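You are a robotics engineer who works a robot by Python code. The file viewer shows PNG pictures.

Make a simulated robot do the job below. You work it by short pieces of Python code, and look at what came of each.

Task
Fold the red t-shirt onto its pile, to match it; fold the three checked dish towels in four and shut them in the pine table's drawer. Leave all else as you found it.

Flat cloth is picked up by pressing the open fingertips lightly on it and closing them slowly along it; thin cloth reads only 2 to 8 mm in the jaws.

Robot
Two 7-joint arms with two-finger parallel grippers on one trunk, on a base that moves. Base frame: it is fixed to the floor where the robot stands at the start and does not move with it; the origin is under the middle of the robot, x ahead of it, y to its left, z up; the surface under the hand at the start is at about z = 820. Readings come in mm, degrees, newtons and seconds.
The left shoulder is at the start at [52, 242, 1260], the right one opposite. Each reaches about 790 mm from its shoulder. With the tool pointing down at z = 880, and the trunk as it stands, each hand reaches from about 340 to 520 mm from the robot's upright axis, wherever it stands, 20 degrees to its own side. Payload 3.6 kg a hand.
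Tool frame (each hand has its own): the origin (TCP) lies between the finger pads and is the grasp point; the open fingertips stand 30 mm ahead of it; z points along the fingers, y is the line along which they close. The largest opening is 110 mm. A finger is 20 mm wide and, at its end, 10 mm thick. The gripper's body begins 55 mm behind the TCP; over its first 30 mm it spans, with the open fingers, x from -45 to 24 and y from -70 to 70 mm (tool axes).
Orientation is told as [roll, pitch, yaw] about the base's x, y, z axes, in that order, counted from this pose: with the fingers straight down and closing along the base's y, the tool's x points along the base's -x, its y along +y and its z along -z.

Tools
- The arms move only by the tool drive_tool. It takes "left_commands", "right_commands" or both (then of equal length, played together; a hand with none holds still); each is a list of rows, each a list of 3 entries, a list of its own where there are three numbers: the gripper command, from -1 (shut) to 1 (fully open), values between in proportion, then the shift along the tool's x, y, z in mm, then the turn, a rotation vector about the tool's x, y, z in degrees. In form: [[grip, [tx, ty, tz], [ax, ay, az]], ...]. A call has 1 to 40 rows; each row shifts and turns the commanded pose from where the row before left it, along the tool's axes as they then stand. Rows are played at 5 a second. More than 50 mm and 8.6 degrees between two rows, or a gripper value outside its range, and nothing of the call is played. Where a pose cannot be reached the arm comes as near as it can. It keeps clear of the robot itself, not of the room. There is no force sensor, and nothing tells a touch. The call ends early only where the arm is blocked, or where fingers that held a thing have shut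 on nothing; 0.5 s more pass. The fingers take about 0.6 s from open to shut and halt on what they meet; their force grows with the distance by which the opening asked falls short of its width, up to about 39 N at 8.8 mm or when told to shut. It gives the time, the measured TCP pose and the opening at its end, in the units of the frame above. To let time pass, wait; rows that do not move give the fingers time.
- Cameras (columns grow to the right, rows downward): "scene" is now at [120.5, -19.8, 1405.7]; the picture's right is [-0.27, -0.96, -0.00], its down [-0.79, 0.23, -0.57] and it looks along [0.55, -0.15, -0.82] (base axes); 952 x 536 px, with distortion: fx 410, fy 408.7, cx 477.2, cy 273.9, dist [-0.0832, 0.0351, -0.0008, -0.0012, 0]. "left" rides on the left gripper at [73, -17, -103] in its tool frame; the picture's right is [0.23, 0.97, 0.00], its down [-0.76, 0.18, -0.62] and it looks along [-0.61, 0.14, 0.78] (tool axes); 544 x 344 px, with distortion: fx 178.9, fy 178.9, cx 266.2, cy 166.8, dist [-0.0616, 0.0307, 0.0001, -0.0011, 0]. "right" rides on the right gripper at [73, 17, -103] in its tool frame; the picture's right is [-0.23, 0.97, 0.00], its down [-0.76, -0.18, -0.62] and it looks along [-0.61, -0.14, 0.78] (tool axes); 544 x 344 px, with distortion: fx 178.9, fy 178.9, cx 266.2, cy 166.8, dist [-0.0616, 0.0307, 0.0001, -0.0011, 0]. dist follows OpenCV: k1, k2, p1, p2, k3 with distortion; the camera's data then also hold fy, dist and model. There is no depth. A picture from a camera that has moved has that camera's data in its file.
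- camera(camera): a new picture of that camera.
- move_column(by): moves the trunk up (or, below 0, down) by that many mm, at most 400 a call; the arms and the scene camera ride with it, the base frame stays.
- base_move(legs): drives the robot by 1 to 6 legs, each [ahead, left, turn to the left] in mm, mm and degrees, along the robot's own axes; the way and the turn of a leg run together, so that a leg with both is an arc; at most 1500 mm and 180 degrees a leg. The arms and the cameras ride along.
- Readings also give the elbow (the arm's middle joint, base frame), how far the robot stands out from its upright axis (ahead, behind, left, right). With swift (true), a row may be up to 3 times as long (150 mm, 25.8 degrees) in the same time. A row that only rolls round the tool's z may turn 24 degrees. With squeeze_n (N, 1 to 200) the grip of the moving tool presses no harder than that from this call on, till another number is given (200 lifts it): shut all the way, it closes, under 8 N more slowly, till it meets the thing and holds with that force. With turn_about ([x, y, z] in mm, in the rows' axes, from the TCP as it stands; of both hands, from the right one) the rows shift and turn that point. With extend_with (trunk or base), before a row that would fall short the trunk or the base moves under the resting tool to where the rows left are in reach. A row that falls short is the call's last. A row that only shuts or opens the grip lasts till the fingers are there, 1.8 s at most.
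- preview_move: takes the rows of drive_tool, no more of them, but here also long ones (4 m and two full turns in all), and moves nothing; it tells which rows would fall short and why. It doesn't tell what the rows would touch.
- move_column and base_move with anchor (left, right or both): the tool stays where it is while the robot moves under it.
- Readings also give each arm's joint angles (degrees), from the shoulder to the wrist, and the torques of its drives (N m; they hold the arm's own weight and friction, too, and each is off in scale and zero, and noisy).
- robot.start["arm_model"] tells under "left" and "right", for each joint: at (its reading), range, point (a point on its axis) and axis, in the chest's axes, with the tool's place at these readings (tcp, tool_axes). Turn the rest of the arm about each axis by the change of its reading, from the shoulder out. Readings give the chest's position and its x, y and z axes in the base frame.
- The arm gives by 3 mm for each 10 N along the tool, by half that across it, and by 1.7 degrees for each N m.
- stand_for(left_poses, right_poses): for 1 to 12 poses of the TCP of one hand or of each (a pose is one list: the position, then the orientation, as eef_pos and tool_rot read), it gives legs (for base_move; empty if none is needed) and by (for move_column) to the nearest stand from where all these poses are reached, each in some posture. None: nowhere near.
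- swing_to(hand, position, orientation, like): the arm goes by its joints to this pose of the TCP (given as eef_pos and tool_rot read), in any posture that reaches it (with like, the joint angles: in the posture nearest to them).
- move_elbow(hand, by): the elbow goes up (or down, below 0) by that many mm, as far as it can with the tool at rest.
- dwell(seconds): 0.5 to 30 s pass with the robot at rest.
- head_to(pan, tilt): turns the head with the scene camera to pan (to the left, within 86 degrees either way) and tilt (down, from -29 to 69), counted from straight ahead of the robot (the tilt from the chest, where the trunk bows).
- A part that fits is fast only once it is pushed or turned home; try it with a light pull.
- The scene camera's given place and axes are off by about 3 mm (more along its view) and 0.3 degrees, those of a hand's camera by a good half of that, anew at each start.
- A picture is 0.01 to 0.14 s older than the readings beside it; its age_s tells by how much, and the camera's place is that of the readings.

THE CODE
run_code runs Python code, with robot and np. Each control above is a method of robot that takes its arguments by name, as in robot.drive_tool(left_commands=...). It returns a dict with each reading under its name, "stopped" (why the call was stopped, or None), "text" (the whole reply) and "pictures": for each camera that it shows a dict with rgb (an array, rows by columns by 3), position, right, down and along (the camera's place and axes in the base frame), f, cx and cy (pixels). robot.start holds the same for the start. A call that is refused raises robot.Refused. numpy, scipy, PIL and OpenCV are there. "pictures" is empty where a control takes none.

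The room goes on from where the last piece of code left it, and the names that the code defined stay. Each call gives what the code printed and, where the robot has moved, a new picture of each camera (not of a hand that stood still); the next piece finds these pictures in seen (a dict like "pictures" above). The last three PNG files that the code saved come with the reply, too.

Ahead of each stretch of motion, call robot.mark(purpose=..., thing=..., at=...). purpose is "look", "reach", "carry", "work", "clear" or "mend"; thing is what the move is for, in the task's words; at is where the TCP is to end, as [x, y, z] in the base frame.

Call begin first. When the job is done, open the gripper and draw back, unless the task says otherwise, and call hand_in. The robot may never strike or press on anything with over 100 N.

Request:
begin()

```text
The code runs in /workdir/runs/start0.
clock: 0.0
left_eef_pos: [285.7, 5.5, 972.4]
left_tool_rot: [-0.2, -0.1, 0.0]
left_width: 110.0
left_joint angles: [76.3, 14.2, -93.5, 121.4, 107.2, -113.0, 144.4]
left_joint torques: [11.23, -0.6, 6.47, 2.12, -0.08, -0.11, 0.04]
left_elbow: [343.9, 290.0, 1159.0]
right_eef_pos: [284.3, -377.2, 955.9]
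right_tool_rot: [0.2, -0.3, 0.5]
right_width: 110.0
right_joint angles: [6.2, 90.4, -27.6, 133.4, 95.4, -83.6, 70.2]
right_joint torques: [5.32, 10.72, 4.93, 1.47, 0.09, 0.15, 0.01]
right_elbow: [78.1, -554.0, 1249.1]
trunk travel left (down, up): [-375.0, 388.0]
robot x, y, heading: [2.4, 3.7, 0.1]
stands out: [420.0, 270.0, 350.0, 620.0]
chest position: [32.4, -0.4, 1262.1]
chest axes: [[0.9961, 0.0, -0.0888], [0.0, 1.0, 0.0002], [0.0888, -0.0002, 0.9961]]
head pan, tilt: [-15.9, 55.4]
at 0 s; pictures: scene, right, left
```

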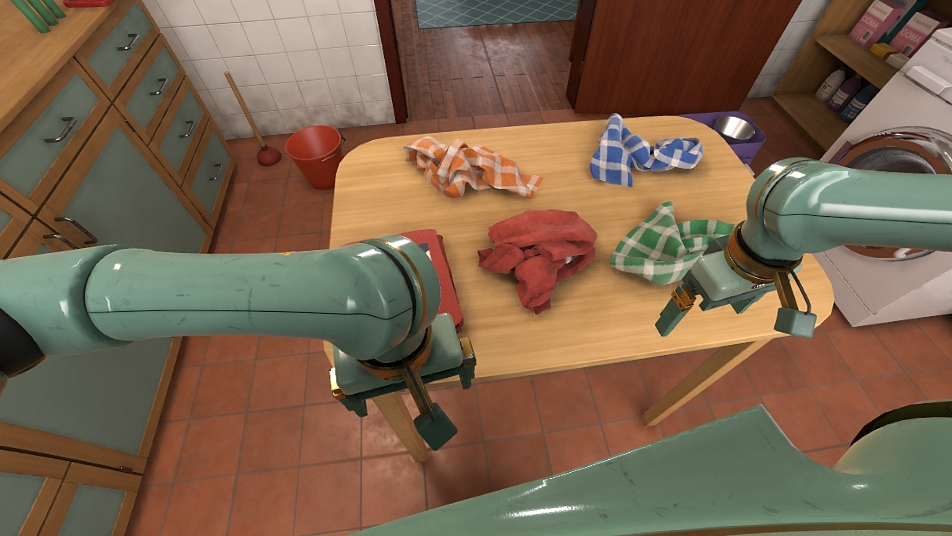

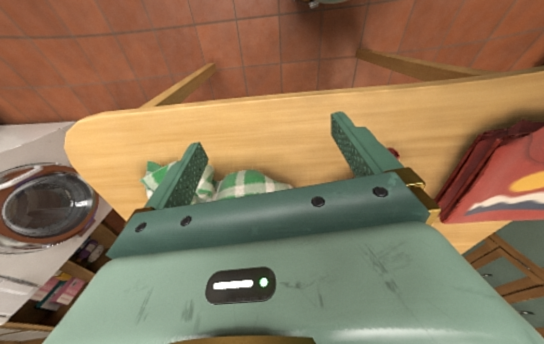

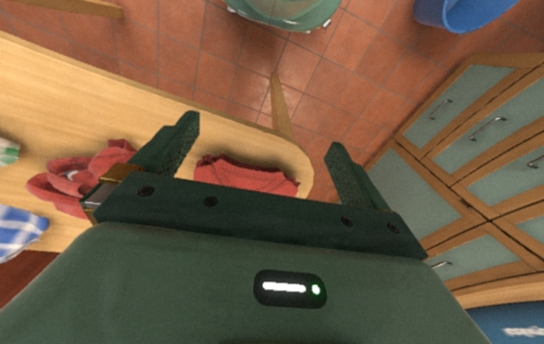

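```python
import numpy as np, cv2, time
from PIL import Image
print(robot.start.keys())
print(robot.start['arm_model'])
for k,p in robot.start['pictures'].items():
    print(k,{a:b for a,b in p.items() if a!='rgb'})
p=robot.start['pictures']['scene']
Image.fromarray(p['rgb']).resize((1904,1072),Image.LANCZOS).save('s0.png')
print([m for m in dir(robot) if not m.startswith('_')])
```

```text
dict_keys(['stopped', 'text', 'clock', 'left_eef_pos', 'left_tool_rot', 'left_width', 'left_joint angles', 'left_joint torques', 'left_elbow', 'right_eef_pos', 'right_tool_rot', 'right_width', 'right_joint angles', 'right_joint torques', 'right_elbow', 'trunk travel left (down, up)', 'robot x, y, heading', 'stands out', 'chest position', 'chest axes', 'head pan, tilt', 'pictures', 'arm_model'])
{'left': {'at': [76.31, 14.17, -93.45, 121.4, 107.23, -113.05, 144.41], 'range': [[-66.0, 170.0], [-23.0, 147.0], [-147.0, 147.0], [2.0, 144.0], [-164.0, 164.0], [-164.0, 164.0], [-172.0, 172.0]], 'point': [[19.5, 173.9, 0.2], [19.5, 241.9, 0.2], [107.7, 264.8, -21.3], [320.0, 290.1, -74.7], [319.1, 193.6, -80.3], [260.3, 6.8, -76.3], [265.3, 6.6, -131.1]], 'axis': [[0.0, -1.0, 0.0002], [0.2364, 0.0002, 0.9717], [-0.9421, -0.2447, 0.2292], [-0.2503, 0.0582, -0.9664], [0.3003, 0.9536, -0.0203], [-0.5469, 0.7063, 0.4496], [-0.0904, 0.0042, 0.9959]], 'slides': [False, False, False, False, False, False, False], 'tcp': [277.5, 6.0, -265.6], 'tool_axes': [[-0.9959, 0.0, -0.0904], [0.0004, 1.0, -0.0042], [0.0904, -0.0042, -0.9959]]}, 'right': {'at': [6.19, 90.36, -27.57, 133.42, 95.42, -83.61, 70.16], 'range': [[-66.0, 170.0], [-23.0, 147.0], [-147.0, 147.0], [2.0, 144.0], [-164.0, 164.0], [-164.0, 164.0], [-172.0, 172.0]], 'point': [[19.5, -173.4, 0.3], [19.5, -241.5, 0.3], [19.5, -335.1, 0.9], [46.5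, -553.6, -8.3], [127.5, -511.7, -40.3], [260.1, -377.5, -93.0], [265.2, -377.3, -147.7]], 'axis': [[0.0, -1.0, 0.0002], [-0.9941, 0.0, -0.1081], [-0.0007, -1.0, 0.0064], [0.3642, 0.0057, 0.9313], [0.6769, 0.6852, -0.2689], [0.8602, -0.2857, -0.4224], [0.0938, 0.0035, -0.9956]], 'slides': [False, False, False, False, False, False, False], 'tcp': [277.9, -376.8, -282.1], 'tool_axes': [[-0.9956, -0.008, -0.0938], [-0.0083, 1.0, 0.0027], [0.0938, 0.0035, -0.9956]]}}
scene {'position': array([ 120.5,  -19.8, 1405.7]), 'right': array([-2.732e-01, -9.619e-01, -1.000e-04]), 'down': array([-0.7924,  0.2251, -0.567 ]), 'along': array([ 0.5454, -0.1549, -0.8238]), 'f': 410.0, 'cx': 477.2, 'cy': 273.9, 'fy': 408.7, 'dist': array([-0.0832,  0.0351, -0.0008, -0.0012,  0.    ]), 'model': 'radial', 'age_s': 0.125}
right {'position': array([ 212.5, -360.9, 1057.9]), 'right': array([0.2188, 0.9757, 0.0036]), 'down': array([ 0.7594, -0.1726,  0.6274]), 'along': array([ 0.6128, -0.1345, -0.7787]), 'f': 178.9, 'cx': 266.2, 'cy': 166.8, 'fy': 178.9, 'dist': array([-0.0616,  0.0307,  0.0001, -0.0011,  0.    ]), 'model': 'radial', 'age_s': 0.106}
left {'position': array([ 212.6,  -10.9, 1075.7]), 'right': array([-0.228 ,  0.9737, -0.0057]), 'down': array([0.76  , 0.1817, 0.624 ]), 'along': array([ 0.6087,  0.1379, -0.7814]), 'f': 178.9, 'cx': 266.2, 'cy': 166.8, 'fy': 178.9, 'dist': array([-0.0616,  0.0307,  0.0001, -0.0011,  0.    ]), 'model': 'radial', 'age_s': 0.121}
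['Refused', 'start']
at 0 s; pictures: s0.png
```

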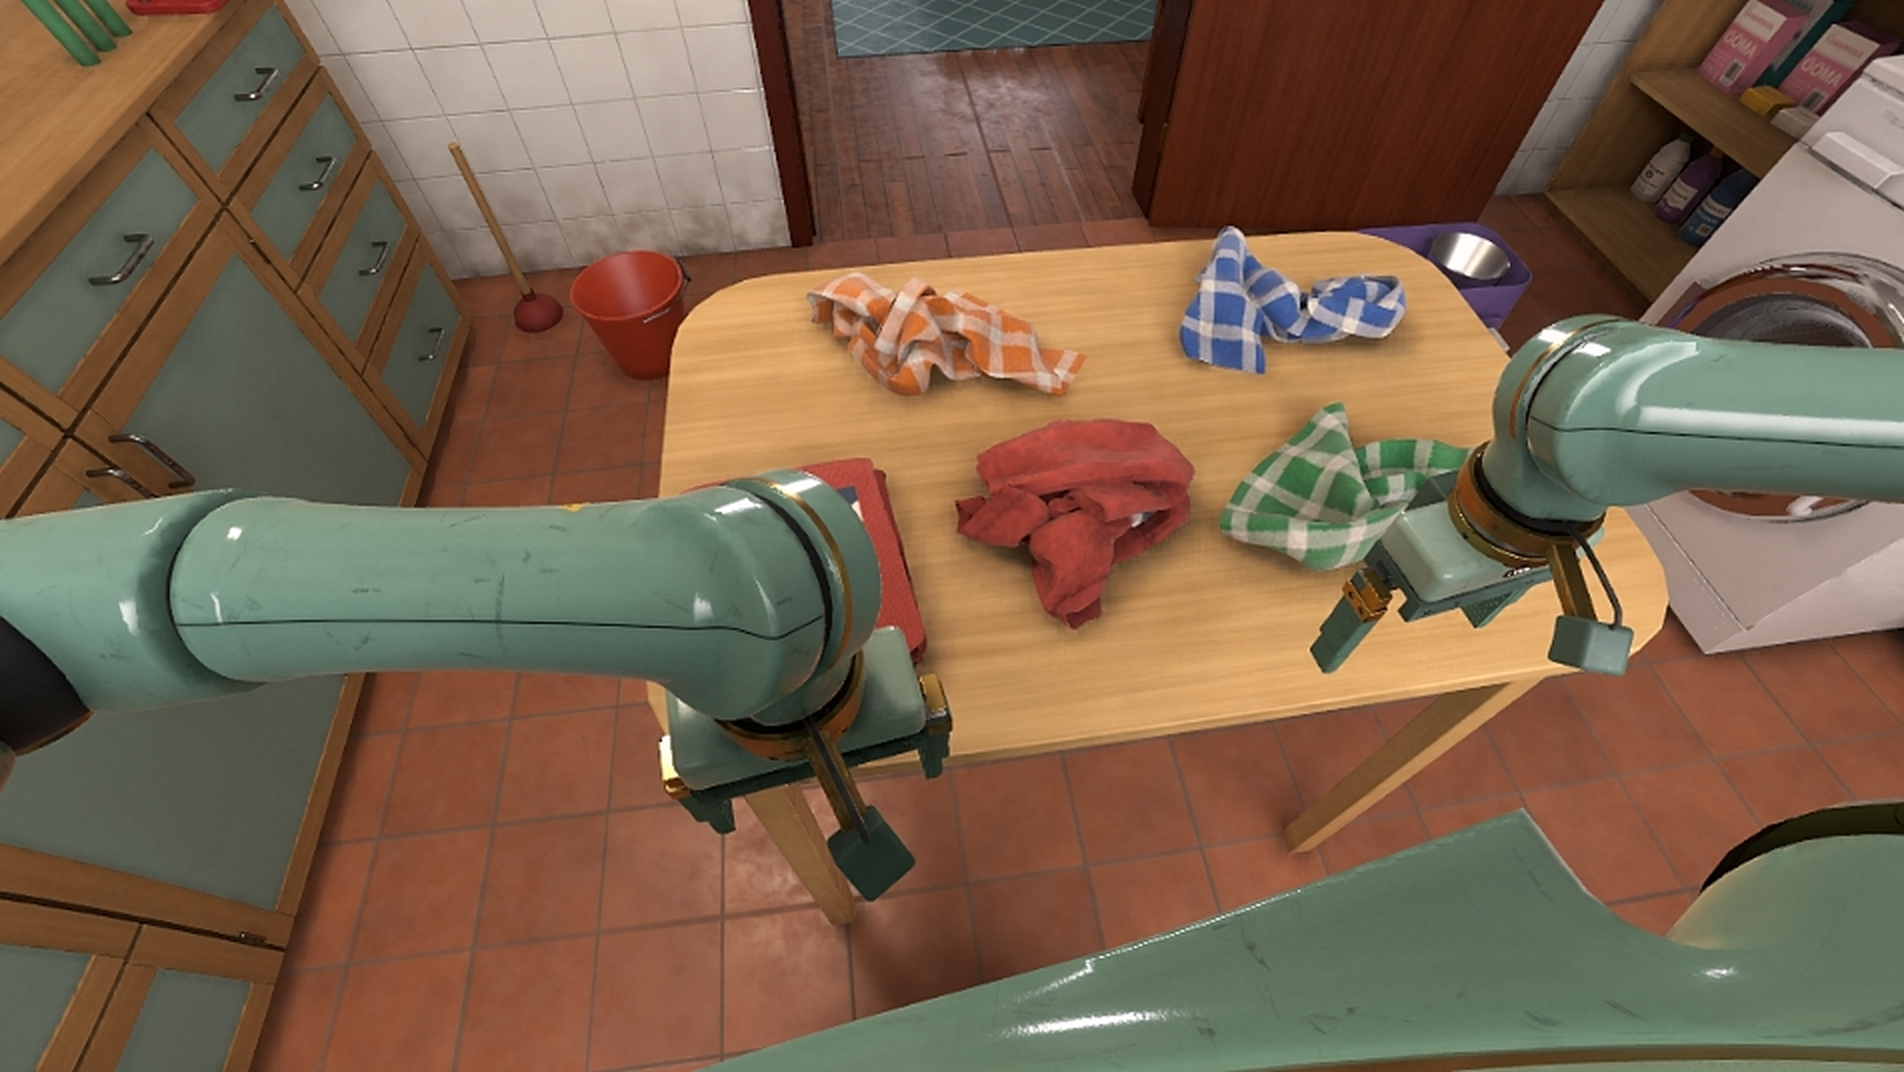

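```python
from scipy.spatial.transform import Rotation as Rot
def KD(p):
    K=np.array([[p['f'],0,p['cx']],[0,p.get('fy',p['f']),p['cy']],[0,0,1.]]); return K,np.array(p.get('dist',np.zeros(5)),float)
def Rc(p): return np.array([p['right'],p['down'],p['along']],float)
def ray(p,u,v):
    K,D=KD(p)
    n=cv2.undistortPointsIter(np.array([[[u,v]]],float),K,D,None,None,(3,50,1e-9))[0,0]
    d=Rc(p).T@np.array([n[0],n[1],1.]); return d/np.linalg.norm(d)
def unp(p,u,v,z=820):
    d=ray(p,u,v); o=np.array(p['position'],float); return o+d*(z-o[2])/d[2]
def proj(p,P):
    P=np.atleast_2d(np.array(P,float)); K,D=KD(p)
    c=(P-np.array(p['position']))@Rc(p).T
    x=c[:,0]/c[:,2]; y=c[:,1]/c[:,2]; r2=x*x+y*y
    k=1+D[0]*r2+D[1]*r2*r2+D[4]*r2**3
    xd=x*k+2*D[2]*x*y+D[3]*(r2+2*x*x); yd=y*k+D[2]*(r2+2*y*y)+2*D[3]*x*y
    uv=np.stack([K[0,0]*xd+K[0,2],K[1,1]*yd+K[1,2]],1)
    uv[(c[:,2]<=1)|(r2>4.5)]=-1000
    return uv
def tri(obs):
    A=np.zeros((3,3));b=np.zeros(3)
    for p,u,v in obs:
        d=ray(p,u,v);M=np.eye(3)-np.outer(d,d);A+=M;b+=M@np.array(p['position'])
    X=np.linalg.solve(A,b)
    return X,[float(np.linalg.norm(np.cross(X-np.array(p['position']),ray(p,u,v)))) for p,u,v in obs]
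def ortho(p,x0=200,x1=950,y0=-900,y1=300,z=820,s=1.4,name='o.png',grid=100,pts=None):
    H=int((x1-x0)*s);W=int((y1-y0)*s)
    xs=x1-(np.arange(H)+.5)/s; ys=y1-(np.arange(W)+.5)/s
    X,Y=np.meshgrid(xs,ys,indexing='ij')
    uv=proj(p,np.stack([X.ravel(),Y.ravel(),np.full(X.size,z)],1)).astype(np.float32)
    im=cv2.remap(p['rgb'],uv[:,0].reshape(H,W),uv[:,1].reshape(H,W),cv2.INTER_CUBIC)
    raw=im.copy()
    if grid:
        ov=im.copy()
        for x in range(int(np.ceil(x0/grid))*grid,int(x1)+1,grid):
            r=int((x1-x)*s); cv2.line(ov,(0,r),(W,r),(0,255,255),1)
        for y in range(int(np.ceil(y0/grid))*grid,int(y1)+1,grid):
            c=int((y1-y)*s); cv2.line(ov,(c,0),(c,H),(0,255,255),1)
        im=cv2.addWeighted(im,.65,ov,.35,0)
        for x in range(int(np.ceil(x0/grid))*grid,int(x1)+1,grid):
            r=int((x1-x)*s); cv2.putText(im,str(x),(2,r-2),0,.45,(255,255,255),1,cv2.LINE_AA)
        for y in range(int(np.ceil(y0/grid))*grid,int(y1)+1,grid):
            c=int((y1-y)*s); cv2.putText(im,str(y),(c+2,12),0,.45,(255,255,255),1,cv2.LINE_AA)
    if pts is not None:
        for q in pts: cv2.circle(im,(int((y1-q[1])*s),int((x1-q[0])*s)),4,(255,0,255),1,cv2.LINE_AA)
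    if name: Image.fromarray(im).save(name)
    return raw
def crop(p,u0,v0,u1,v1,k=4,name='c.png',step=20,gam=1.0):
    im=p['rgb'][v0:v1,u0:u1]
    if gam!=1: im=(255*(im/255.)**gam).astype(np.uint8)
    im=cv2.resize(im,None,fx=k,fy=k,interpolation=cv2.INTER_CUBIC).copy()
    for u in range((u0//step+1)*step,u1,step):
        c=int((u-u0+.5)*k); cv2.line(im,(c,0),(c,6),(255,255,0),1); cv2.putText(im,str(u),(c-10,18),0,.38,(255,255,0),1,cv2.LINE_AA)
    for v in range((v0//step+1)*step,v1,step):
        r=int((v-v0+.5)*k); cv2.line(im,(0,r),(6,r),(255,255,0),1); cv2.putText(im,str(v),(8,r+4),0,.38,(255,255,0),1,cv2.LINE_AA)
    Image.fromarray(im).save(name)
P0=robot.start['pictures']
ortho(P0['scene'],100,1000,-1100,400,s=1.1)
crop(P0['right'],0,0,544,344,3,'r.png',40)
crop(P0['left'],0,0,544,344,3,'l.png',40)
```

```text
at 0 s; pictures: o.png, r.png, l.png
```

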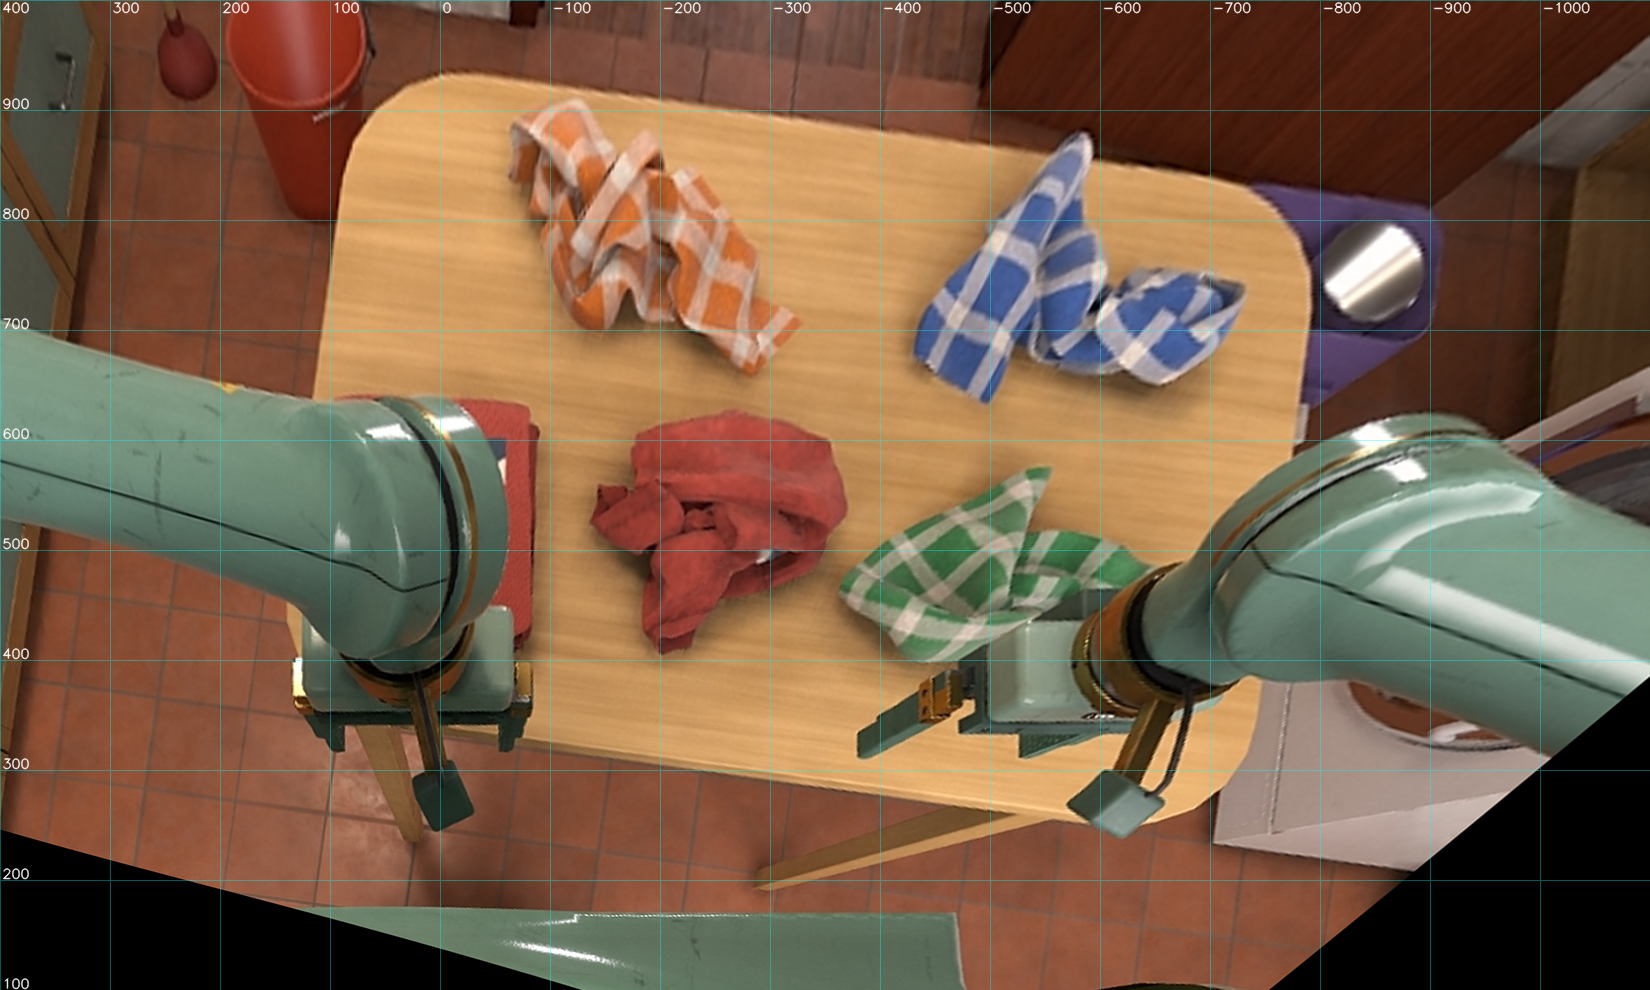

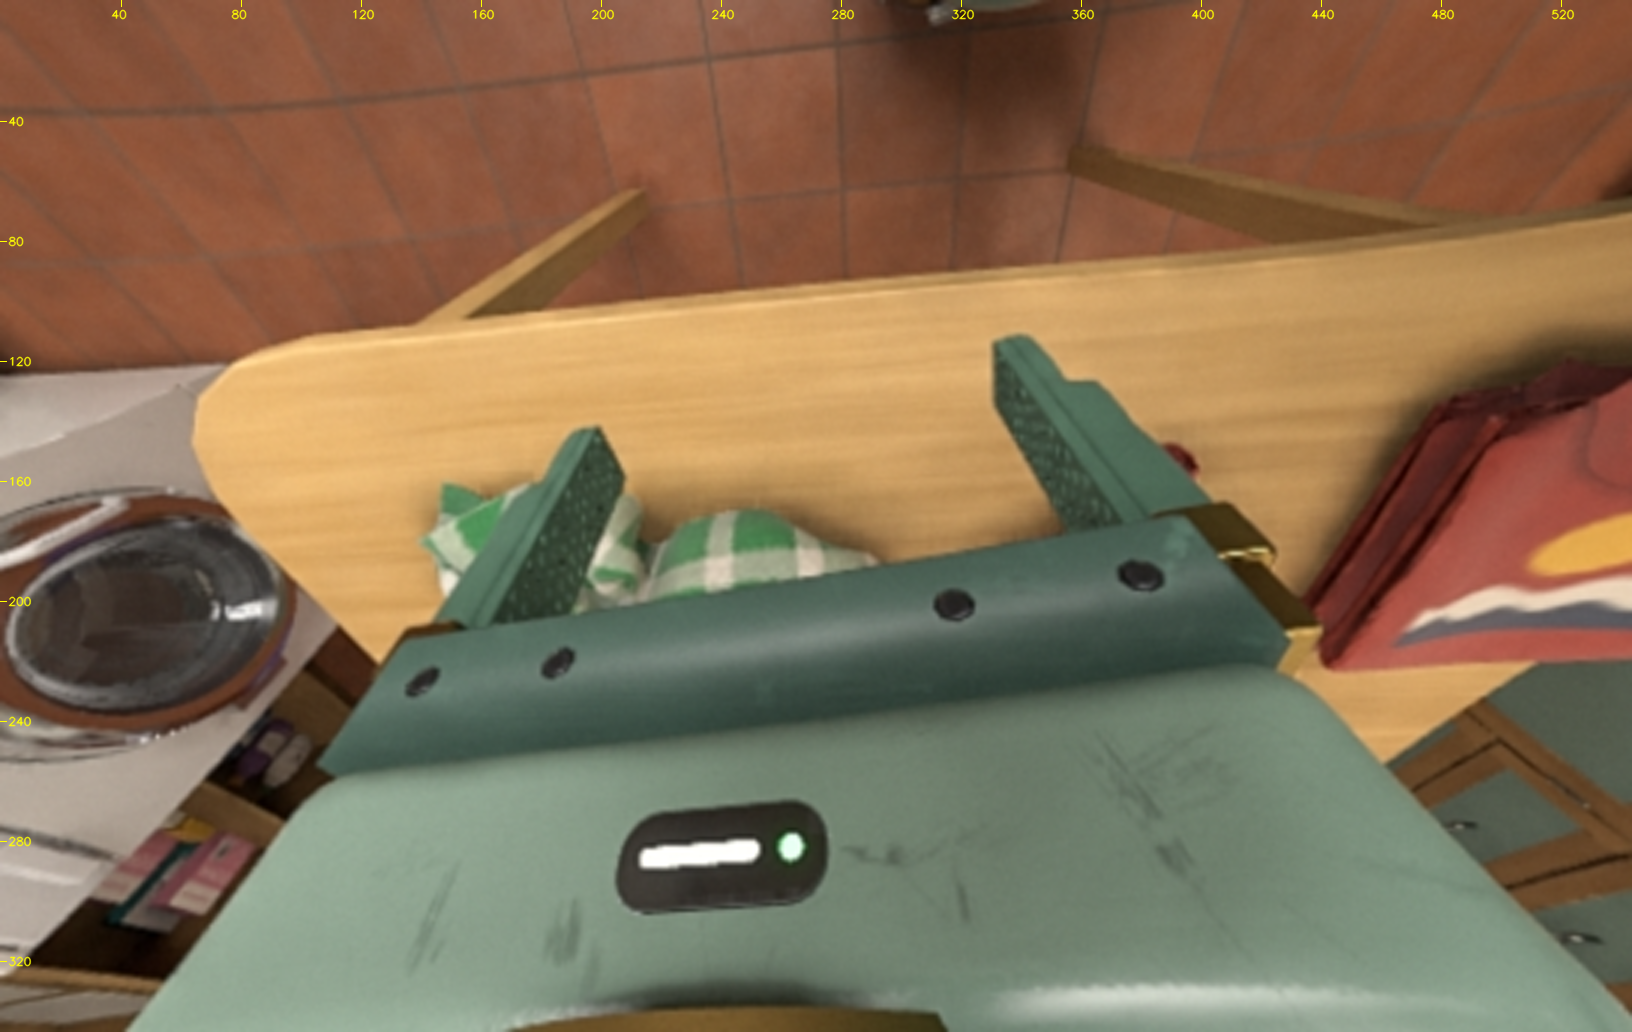

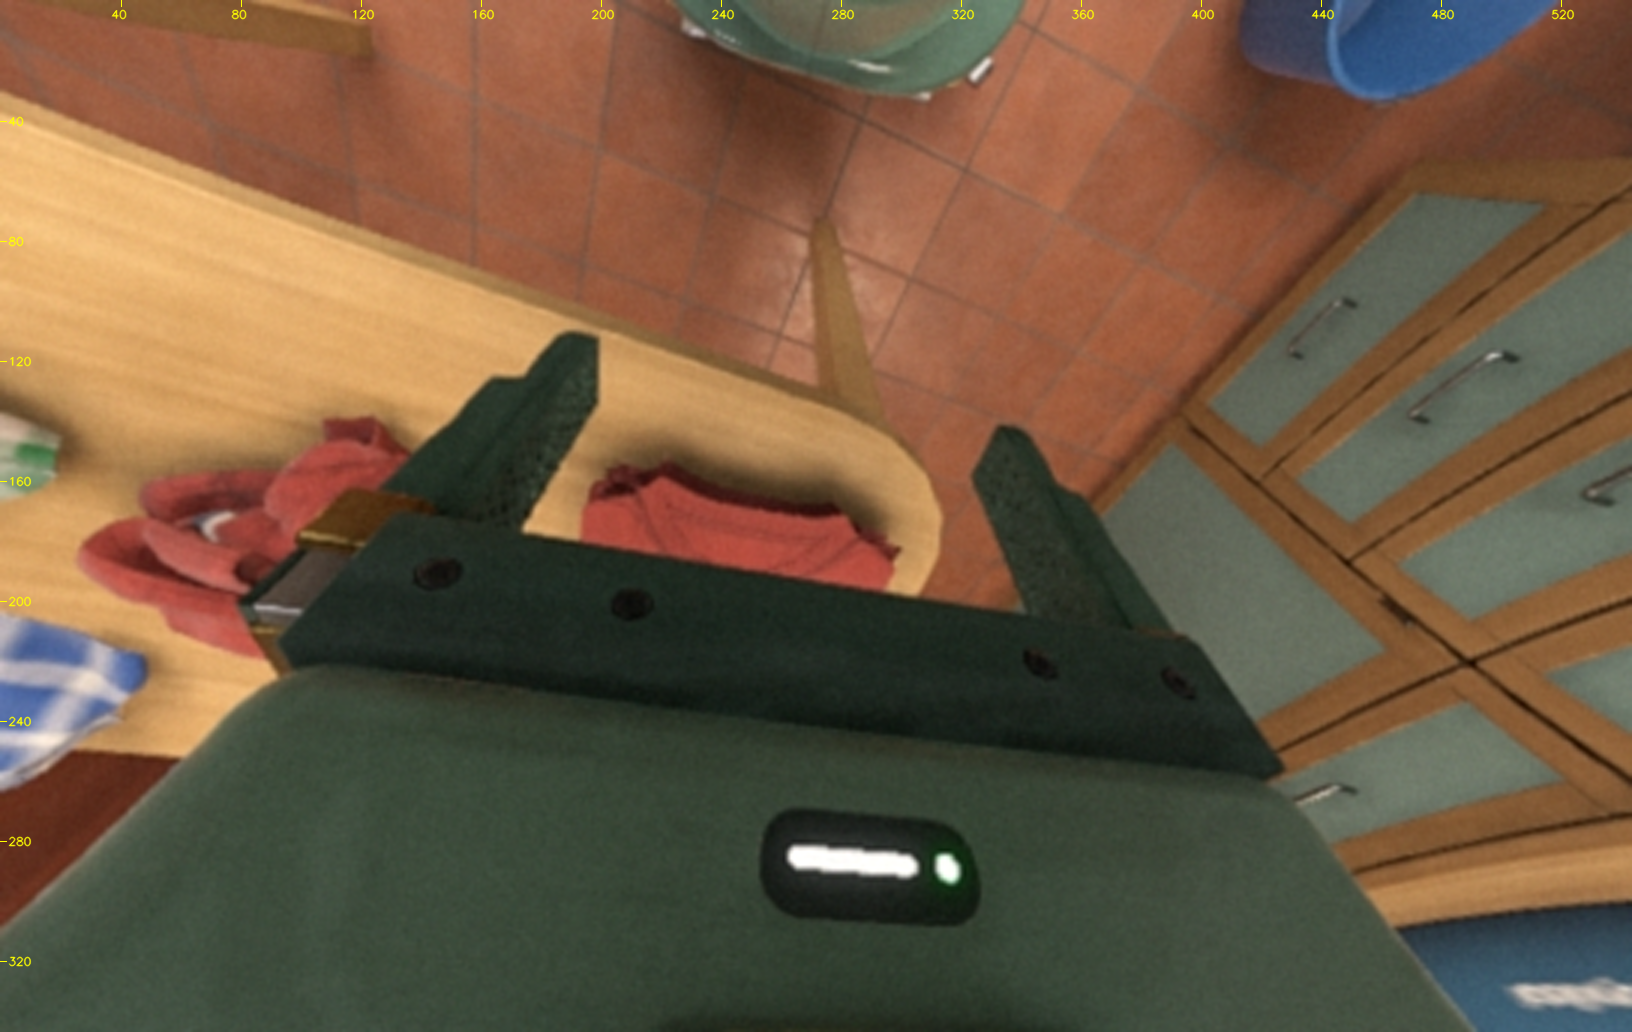

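```python
robot.mark(purpose="look",thing="pine table's drawer",at=[285.7,5.5,972.4])
r=robot.head_to(pan=80,tilt=30); print(r['text'])
pL=robot.camera(camera='scene')['pictures']['scene']
Image.fromarray(pL['rgb']).resize((1428,804),Image.LANCZOS).save('a.png')
r=robot.head_to(pan=-80,tilt=30)
pR=robot.camera(camera='scene')['pictures']['scene']
Image.fromarray(pR['rgb']).resize((1428,804),Image.LANCZOS).save('b.png')
```

```text
clock: 2.1
left_eef_pos: [285.7, 5.5, 972.4]
left_tool_rot: [-0.2, -0.1, 0.0]
left_width: 110.0
left_joint angles: [76.3, 14.2, -93.5, 121.4, 107.2, -113.0, 144.4]
left_joint torques: [11.27, -0.47, 6.73, 2.03, -0.09, -0.14, 0.04]
left_elbow: [343.9, 290.0, 1159.0]
right_eef_pos: [284.3, -377.2, 955.9]
right_tool_rot: [0.2, -0.3, 0.5]
right_width: 110.0
right_joint angles: [6.2, 90.4, -27.6, 133.4, 95.4, -83.6, 70.2]
right_joint torques: [5.15, 10.44, 4.96, 1.39, 0.09, 0.15, 0.02]
right_elbow: [78.1, -554.0, 1249.1]
trunk travel left (down, up): [-375.0, 388.0]
robot x, y, heading: [2.4, 3.7, 0.1]
stands out: [420.0, 270.0, 350.0, 620.0]
chest position: [32.4, -0.4, 1262.1]
chest axes: [[0.9961, 0.0, -0.0888], [0.0, 1.0, 0.0002], [0.0888, -0.0002, 0.9961]]
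head pan, tilt: [79.9, 30.1]
at 5 s; pictures: scene, a.png, b.png
```

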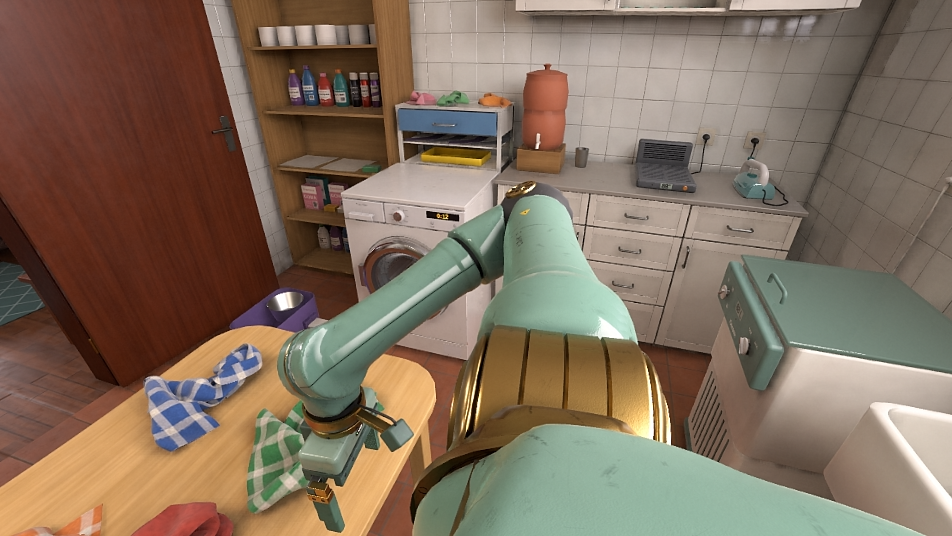

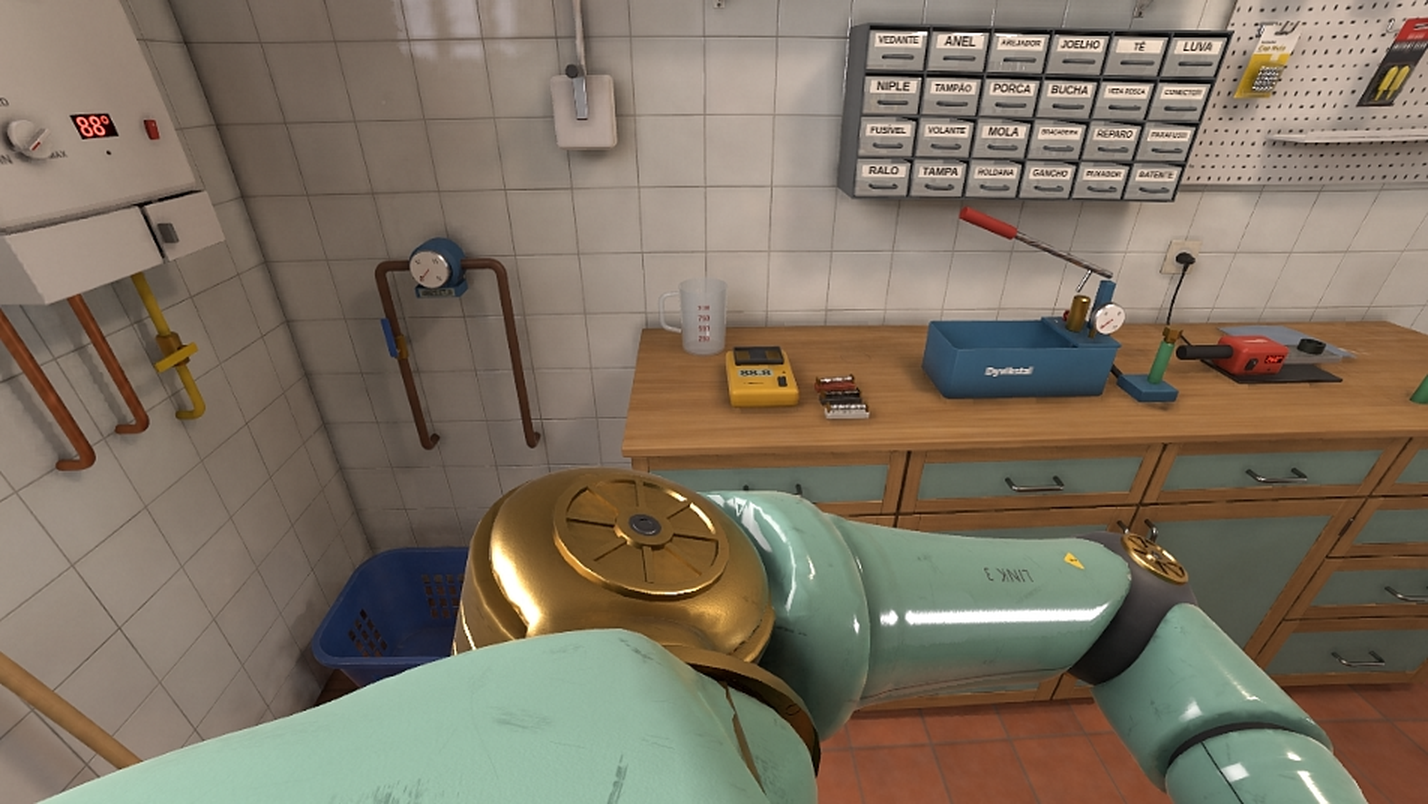

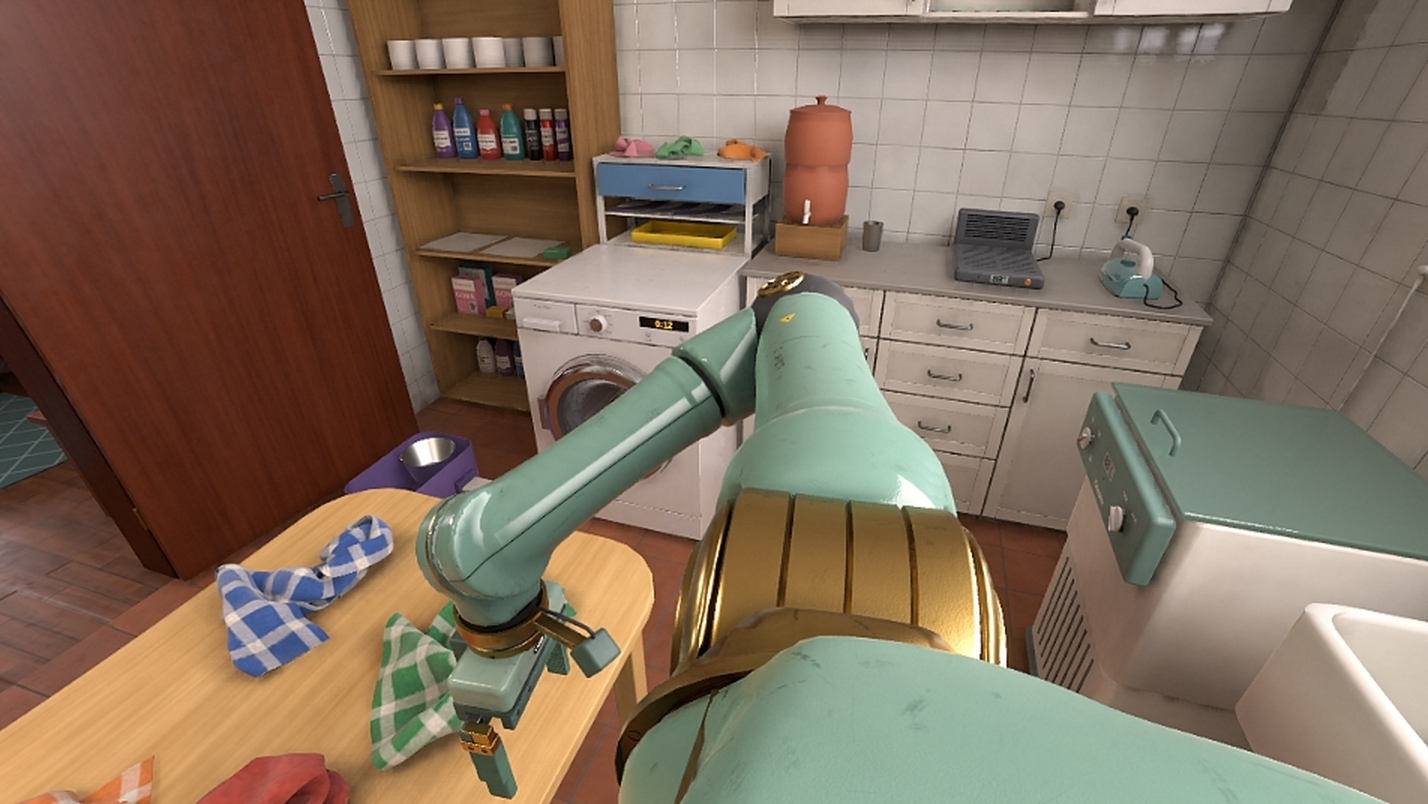

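```python
S=P0['scene']
# fit table edges
def edgepts(p,uvs,z): return np.array([unp(p,u,v,z) for u,v in uvs])
# table mask by colour
def tabmask(rgb):
    h=cv2.cvtColor(rgb,cv2.COLOR_RGB2HSV); return (h[...,0]>=13)&(h[...,0]<=22)&(h[...,1]>70)&(h[...,2]>130)
ortho(P0['right'],100,1000,-1100,400,s=1.1,name='or.png')
ortho(P0['left'],100,1000,-1100,400,s=1.1,name='ol.png')
ortho(pR,100,1000,-1100,400,s=1.1,name='o.png')
for z in (0,150,300): print(z,unp(P0['left'],290,30,z),unp(P0['left'],230,10,z),unp(P0['left'],335,10,z))
print('legs',unp(S,420,460,0),unp(S,648,423,0),unp(P0['left'],274,73,0),unp(P0['right'],212,65,0))
```

```text
0 [195.59411692  98.06211831   0.        ] [ 187.99945064 -193.74187194    0.        ] [ 76.77258828 277.24298289   0.        ]
150 [197.96548669  82.86799565 150.        ] [ 191.42985169 -168.24565479  150.        ] [ 95.71291714 237.06314889 150.        ]
300 [200.33685646  67.67387299 300.        ] [ 194.86025273 -142.74943764  300.        ] [114.653246   196.88331489 300.        ]
legs [400.57571724  91.31577378   0.        ] [ 299.48980661 -673.63850078    0.        ] [399.79114531  70.76812459   0.        ] [ 308.75180853 -671.08050065    0.        ]
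at 5 s; pictures: or.png, ol.png, o.png
```

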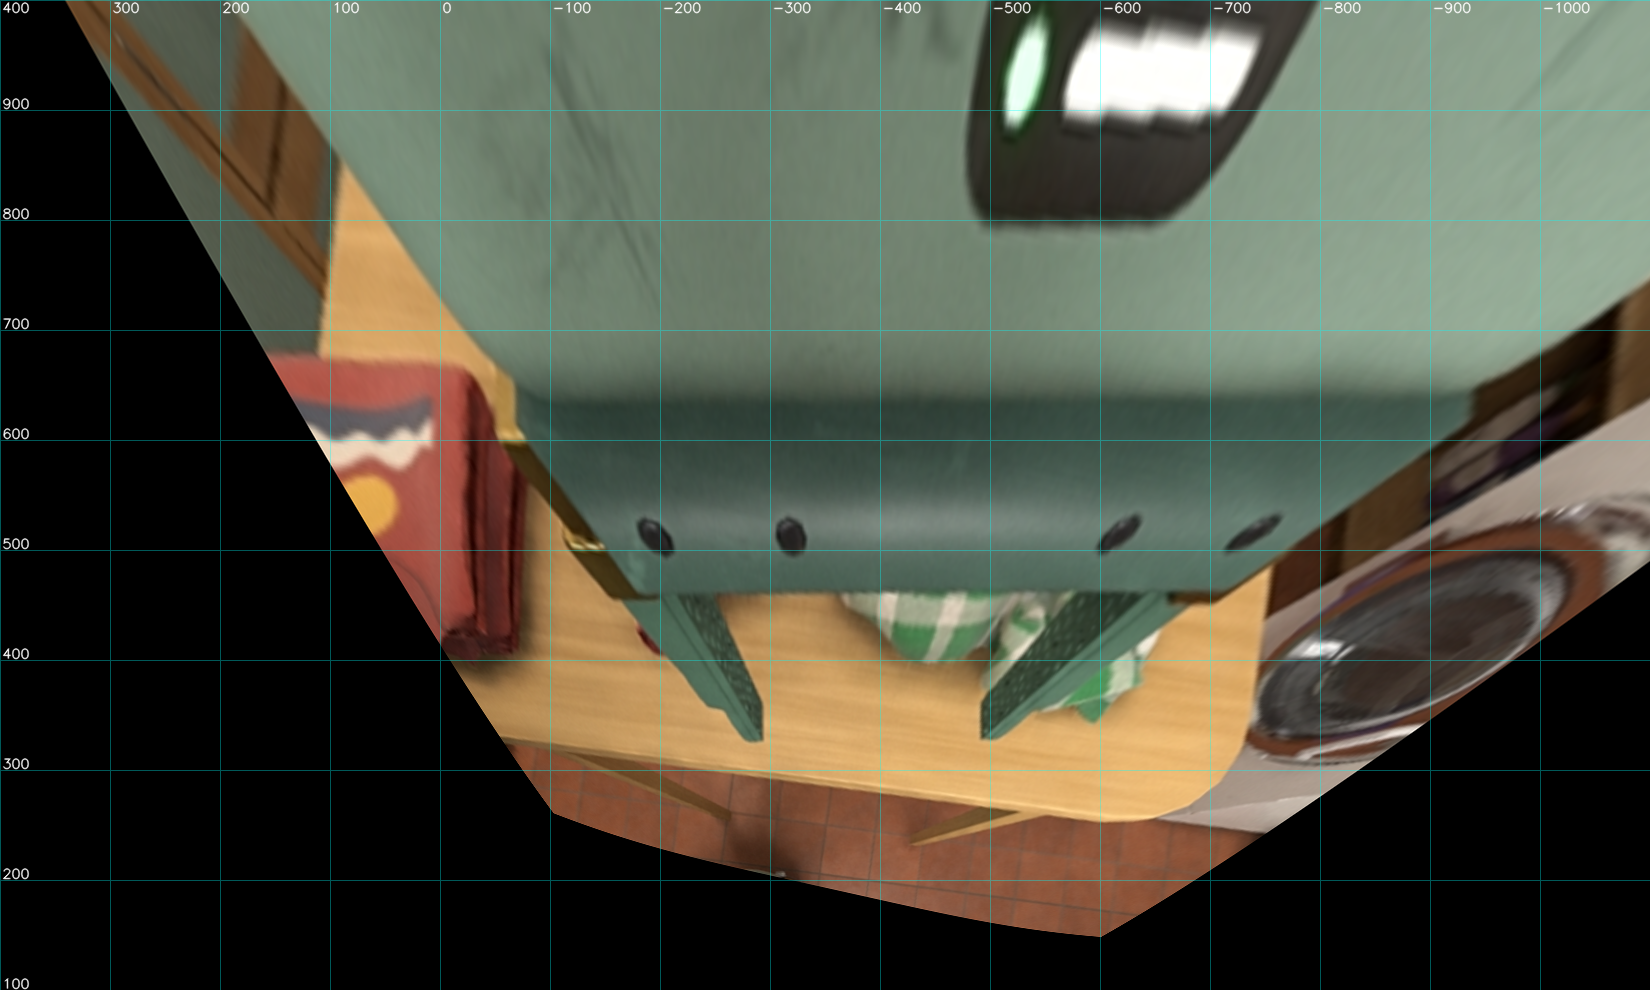

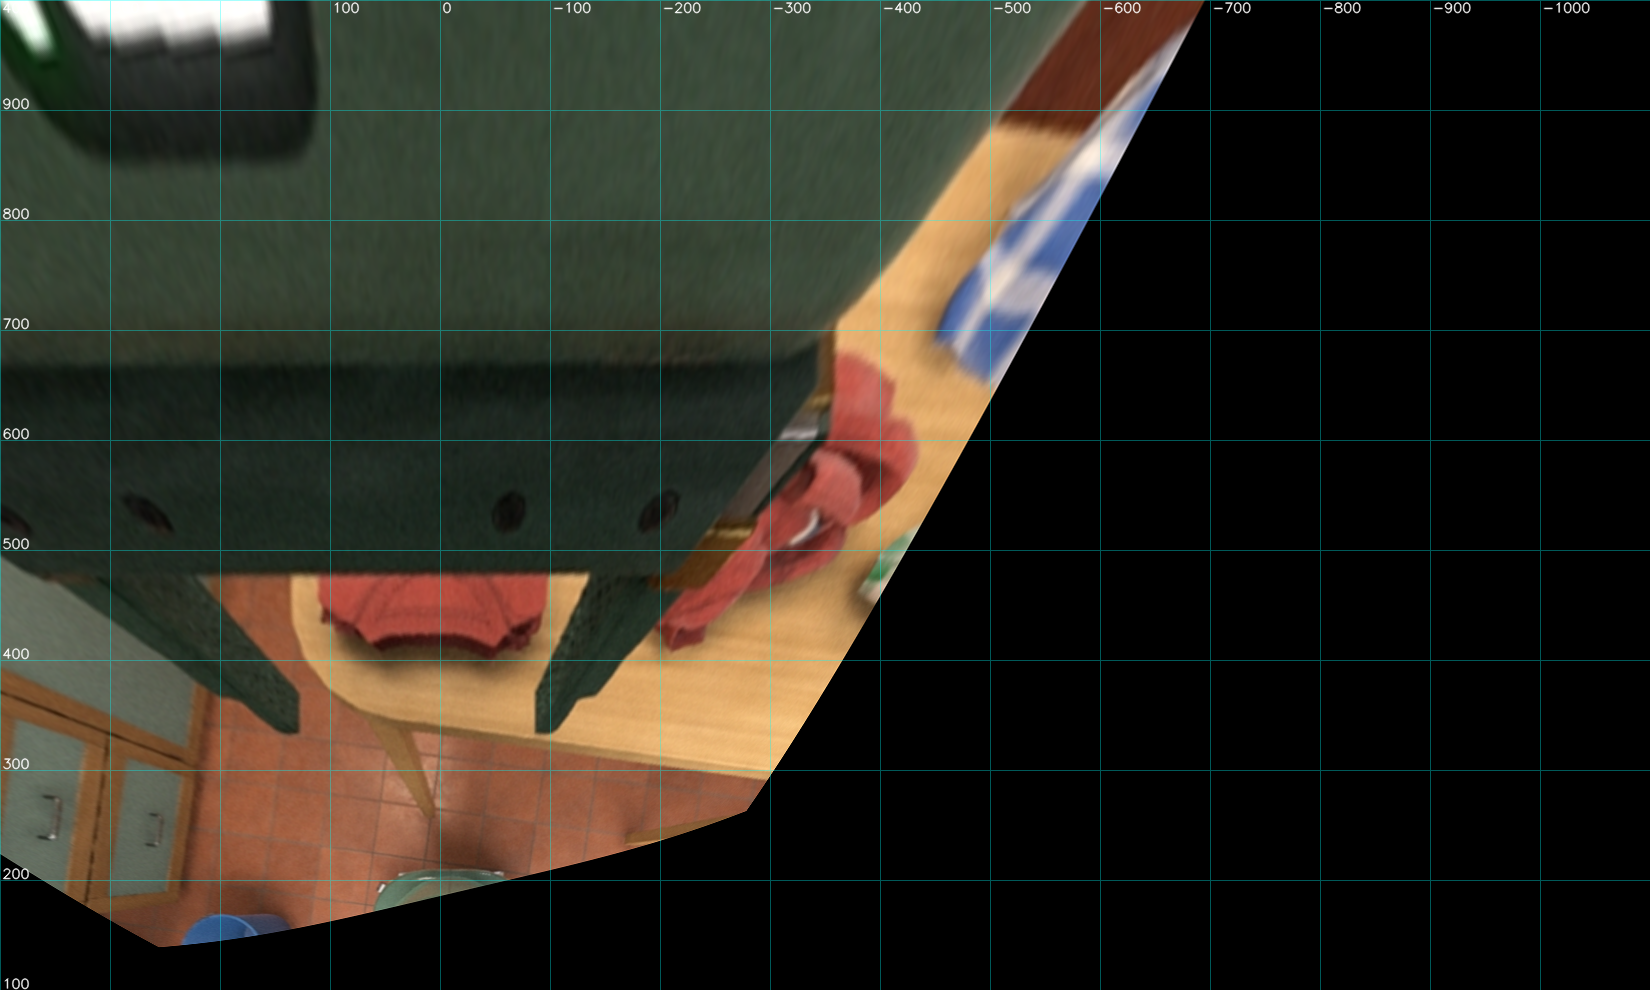

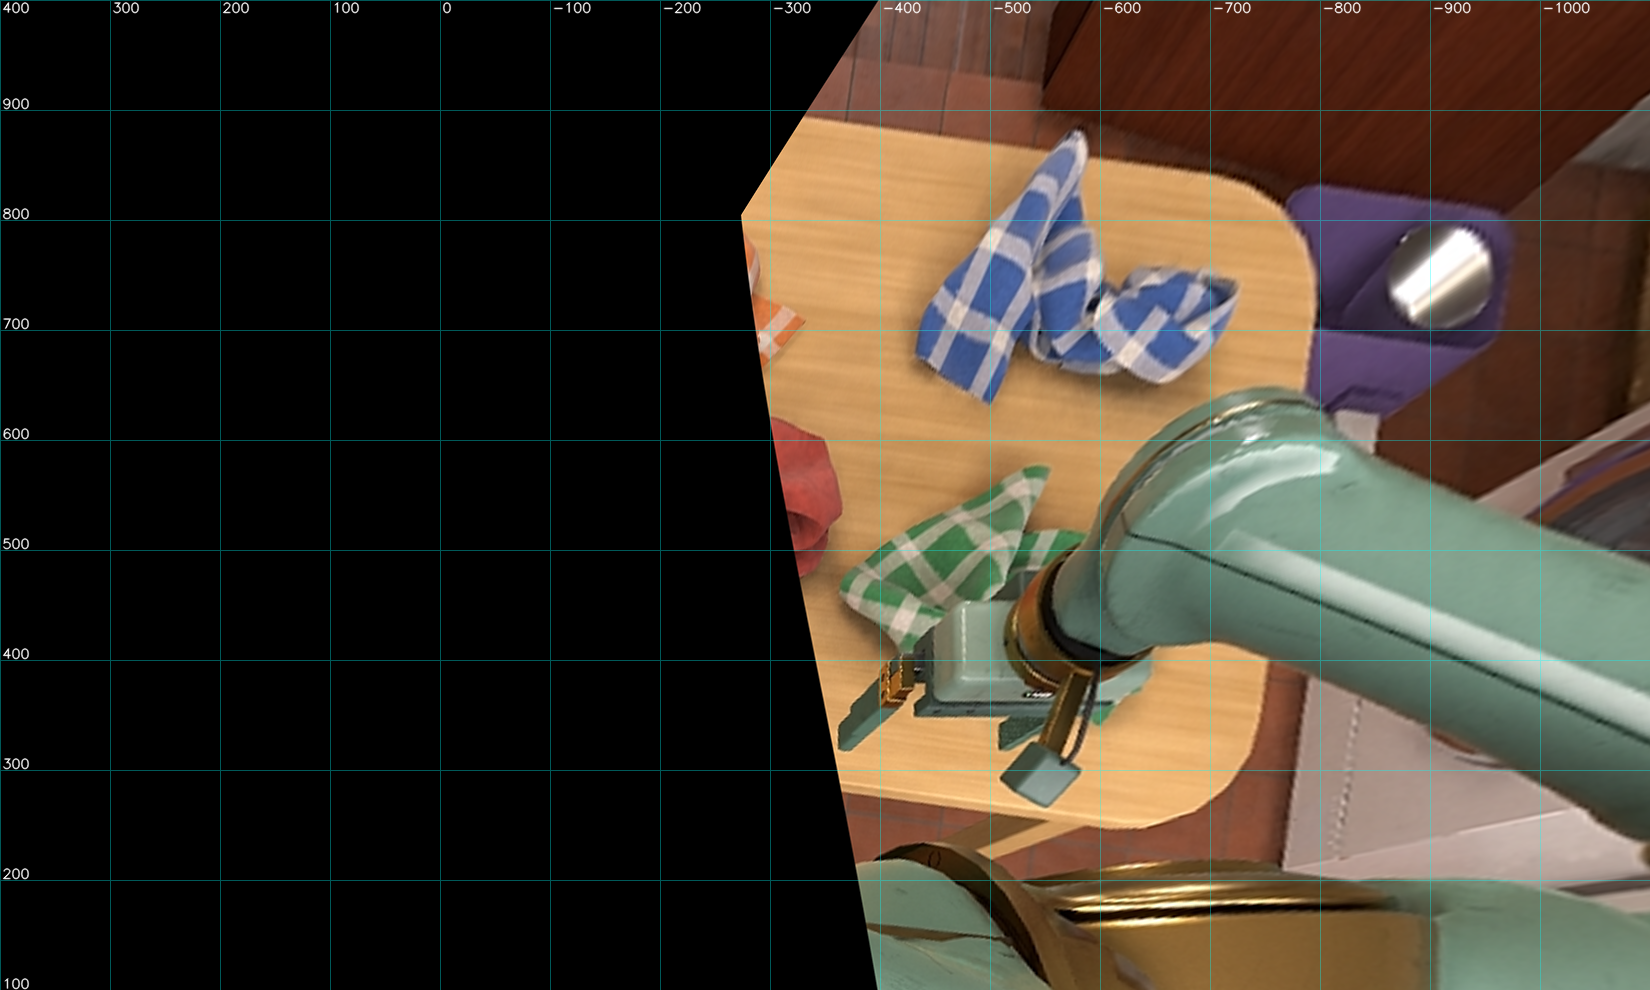

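```python
T_START=time.time()
TH=np.radians(-7.7); EU=np.array([np.cos(TH),np.sin(TH),0]); EV=np.array([-np.sin(TH),np.cos(TH),0]); EZ=np.array([0,0,1.])
O=np.array([297.,-295.,820.])
RW=np.stack([EU,EV,EZ],1)
def W2B(q): return O+np.array(q,float)@RW.T
def B2W(p): return (np.array(p,float)-O)@RW
def unw(p,u,v,h=0): return B2W(unp(p,u,v,O[2]+h))
def prw(p,Q): return proj(p,W2B(Q))
def trw(obs):
    X,e=tri(obs); return np.round(B2W(X),1),np.round(e,1)
def orw(p,u0=-60,u1=660,v0=-520,v1=520,h=0,s=1.5,name='o.png',grid=50,pts=None,gam=1.0,lines=None):
    H=int((u1-u0)*s);W=int((v1-v0)*s)
    xs=u1-(np.arange(H)+.5)/s; ys=v1-(np.arange(W)+.5)/s
    X,Y=np.meshgrid(xs,ys,indexing='ij')
    uv=prw(p,np.stack([X.ravel(),Y.ravel(),np.full(X.size,h)],1)).astype(np.float32)
    im=cv2.remap(p['rgb'],uv[:,0].reshape(H,W),uv[:,1].reshape(H,W),cv2.INTER_CUBIC)
    raw=im.copy()
    if gam!=1: im=(255*(im/255.)**gam).astype(np.uint8)
    if grid:
        ov=im.copy()
        xr=range(int(np.ceil(u0/grid))*grid,int(u1)+1,grid); yr=range(int(np.ceil(v0/grid))*grid,int(v1)+1,grid)
        for x in xr:
            for y in yr:
                r=int((u1-x)*s);c=int((v1-y)*s); cv2.line(ov,(c-4,r),(c+4,r),(0,255,255),1); cv2.line(ov,(c,r-4),(c,r+4),(0,255,255),1)
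        im=cv2.addWeighted(im,.4,ov,.6,0)
        for x in xr:
            r=int((u1-x)*s); cv2.putText(im,str(x),(2,r+4),0,.45,(255,255,255),1,cv2.LINE_AA)
        for y in yr:
            c=int((v1-y)*s); cv2.putText(im,str(y),(c-14,12),0,.45,(255,255,255),1,cv2.LINE_AA)
    if pts is not None:
        for q in pts: cv2.circle(im,(int((v1-q[1])*s),int((u1-q[0])*s)),5,(255,0,255),1,cv2.LINE_AA)
    if lines is not None:
        for a,b in lines: cv2.line(im,(int((v1-a[1])*s),int((u1-a[0])*s)),(int((v1-b[1])*s),int((u1-b[0])*s)),(255,0,255),1,cv2.LINE_AA)
    if name: Image.fromarray(im).save(name)
    return raw
orw(S)
# arm model
AM=robot.start['arm_model']
def fk(side,q,full=False):
    m=AM[side]; R=np.eye(3); t=np.zeros(3); pts=[];axs=[]
    for i in range(7):
        a=np.array(m['axis'][i]);a/=np.linalg.norm(a);pt=np.array(m['point'][i])
        pts.append(R@pt+t);axs.append(R@a)
        Ri=Rot.from_rotvec(a*np.radians(q[i]-m['at'][i])).as_matrix()
        t=t+R@(pt-Ri@pt); R=R@Ri
    p=R@np.array(m['tcp'])+t; Rt=R@np.array(m['tool_axes']).T
    return (p,Rt,np.array(pts),np.array(axs)) if full else (p,Rt)
for s_ in ('left','right'):
    p,Rt,pts,axs=fk(s_,[0,0,0,0,0,0,0],True); print(s_,np.round(p),np.round(Rt,2),np.round(pts),np.round(axs,2),sep='\n')
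```

```text
left
[  20.  242. -790.]
[[-1.  0.  0.]
 [ 0.  1. -0.]
 [-0. -0. -1.]]
[[  20.  174.    0.]
 [  20.  242.    0.]
 [  20.  242.  -93.]
 [  49.  242. -312.]
 [  20.  242. -404.]
 [  20.  242. -600.]
 [  20.  242. -655.]]
[[ 0.   -1.    0.  ]
 [ 1.    0.    0.  ]
 [-0.    0.    1.  ]
 [-0.   -1.    0.  ]
 [-0.    0.    1.  ]
 [-0.   -0.87  0.5 ]
 [-0.    0.    1.  ]]
right
[  20. -242. -790.]
[[-1. -0.  0.]
 [-0.  1. -0.]
 [-0. -0. -1.]]
[[  20. -173.    0.]
 [  19. -241.    0.]
 [  20. -242.  -93.]
 [  49. -242. -312.]
 [  20. -242. -404.]
 [  20. -242. -600.]
 [  20. -242. -655.]]
[[ 0.   -1.    0.  ]
 [-1.    0.   -0.  ]
 [ 0.   -0.   -1.  ]
 [-0.   -1.    0.  ]
 [ 0.   -0.   -1.  ]
 [ 0.   -0.87 -0.5 ]
 [ 0.   -0.   -1.  ]]
at 5 s; pictures: o.png
```

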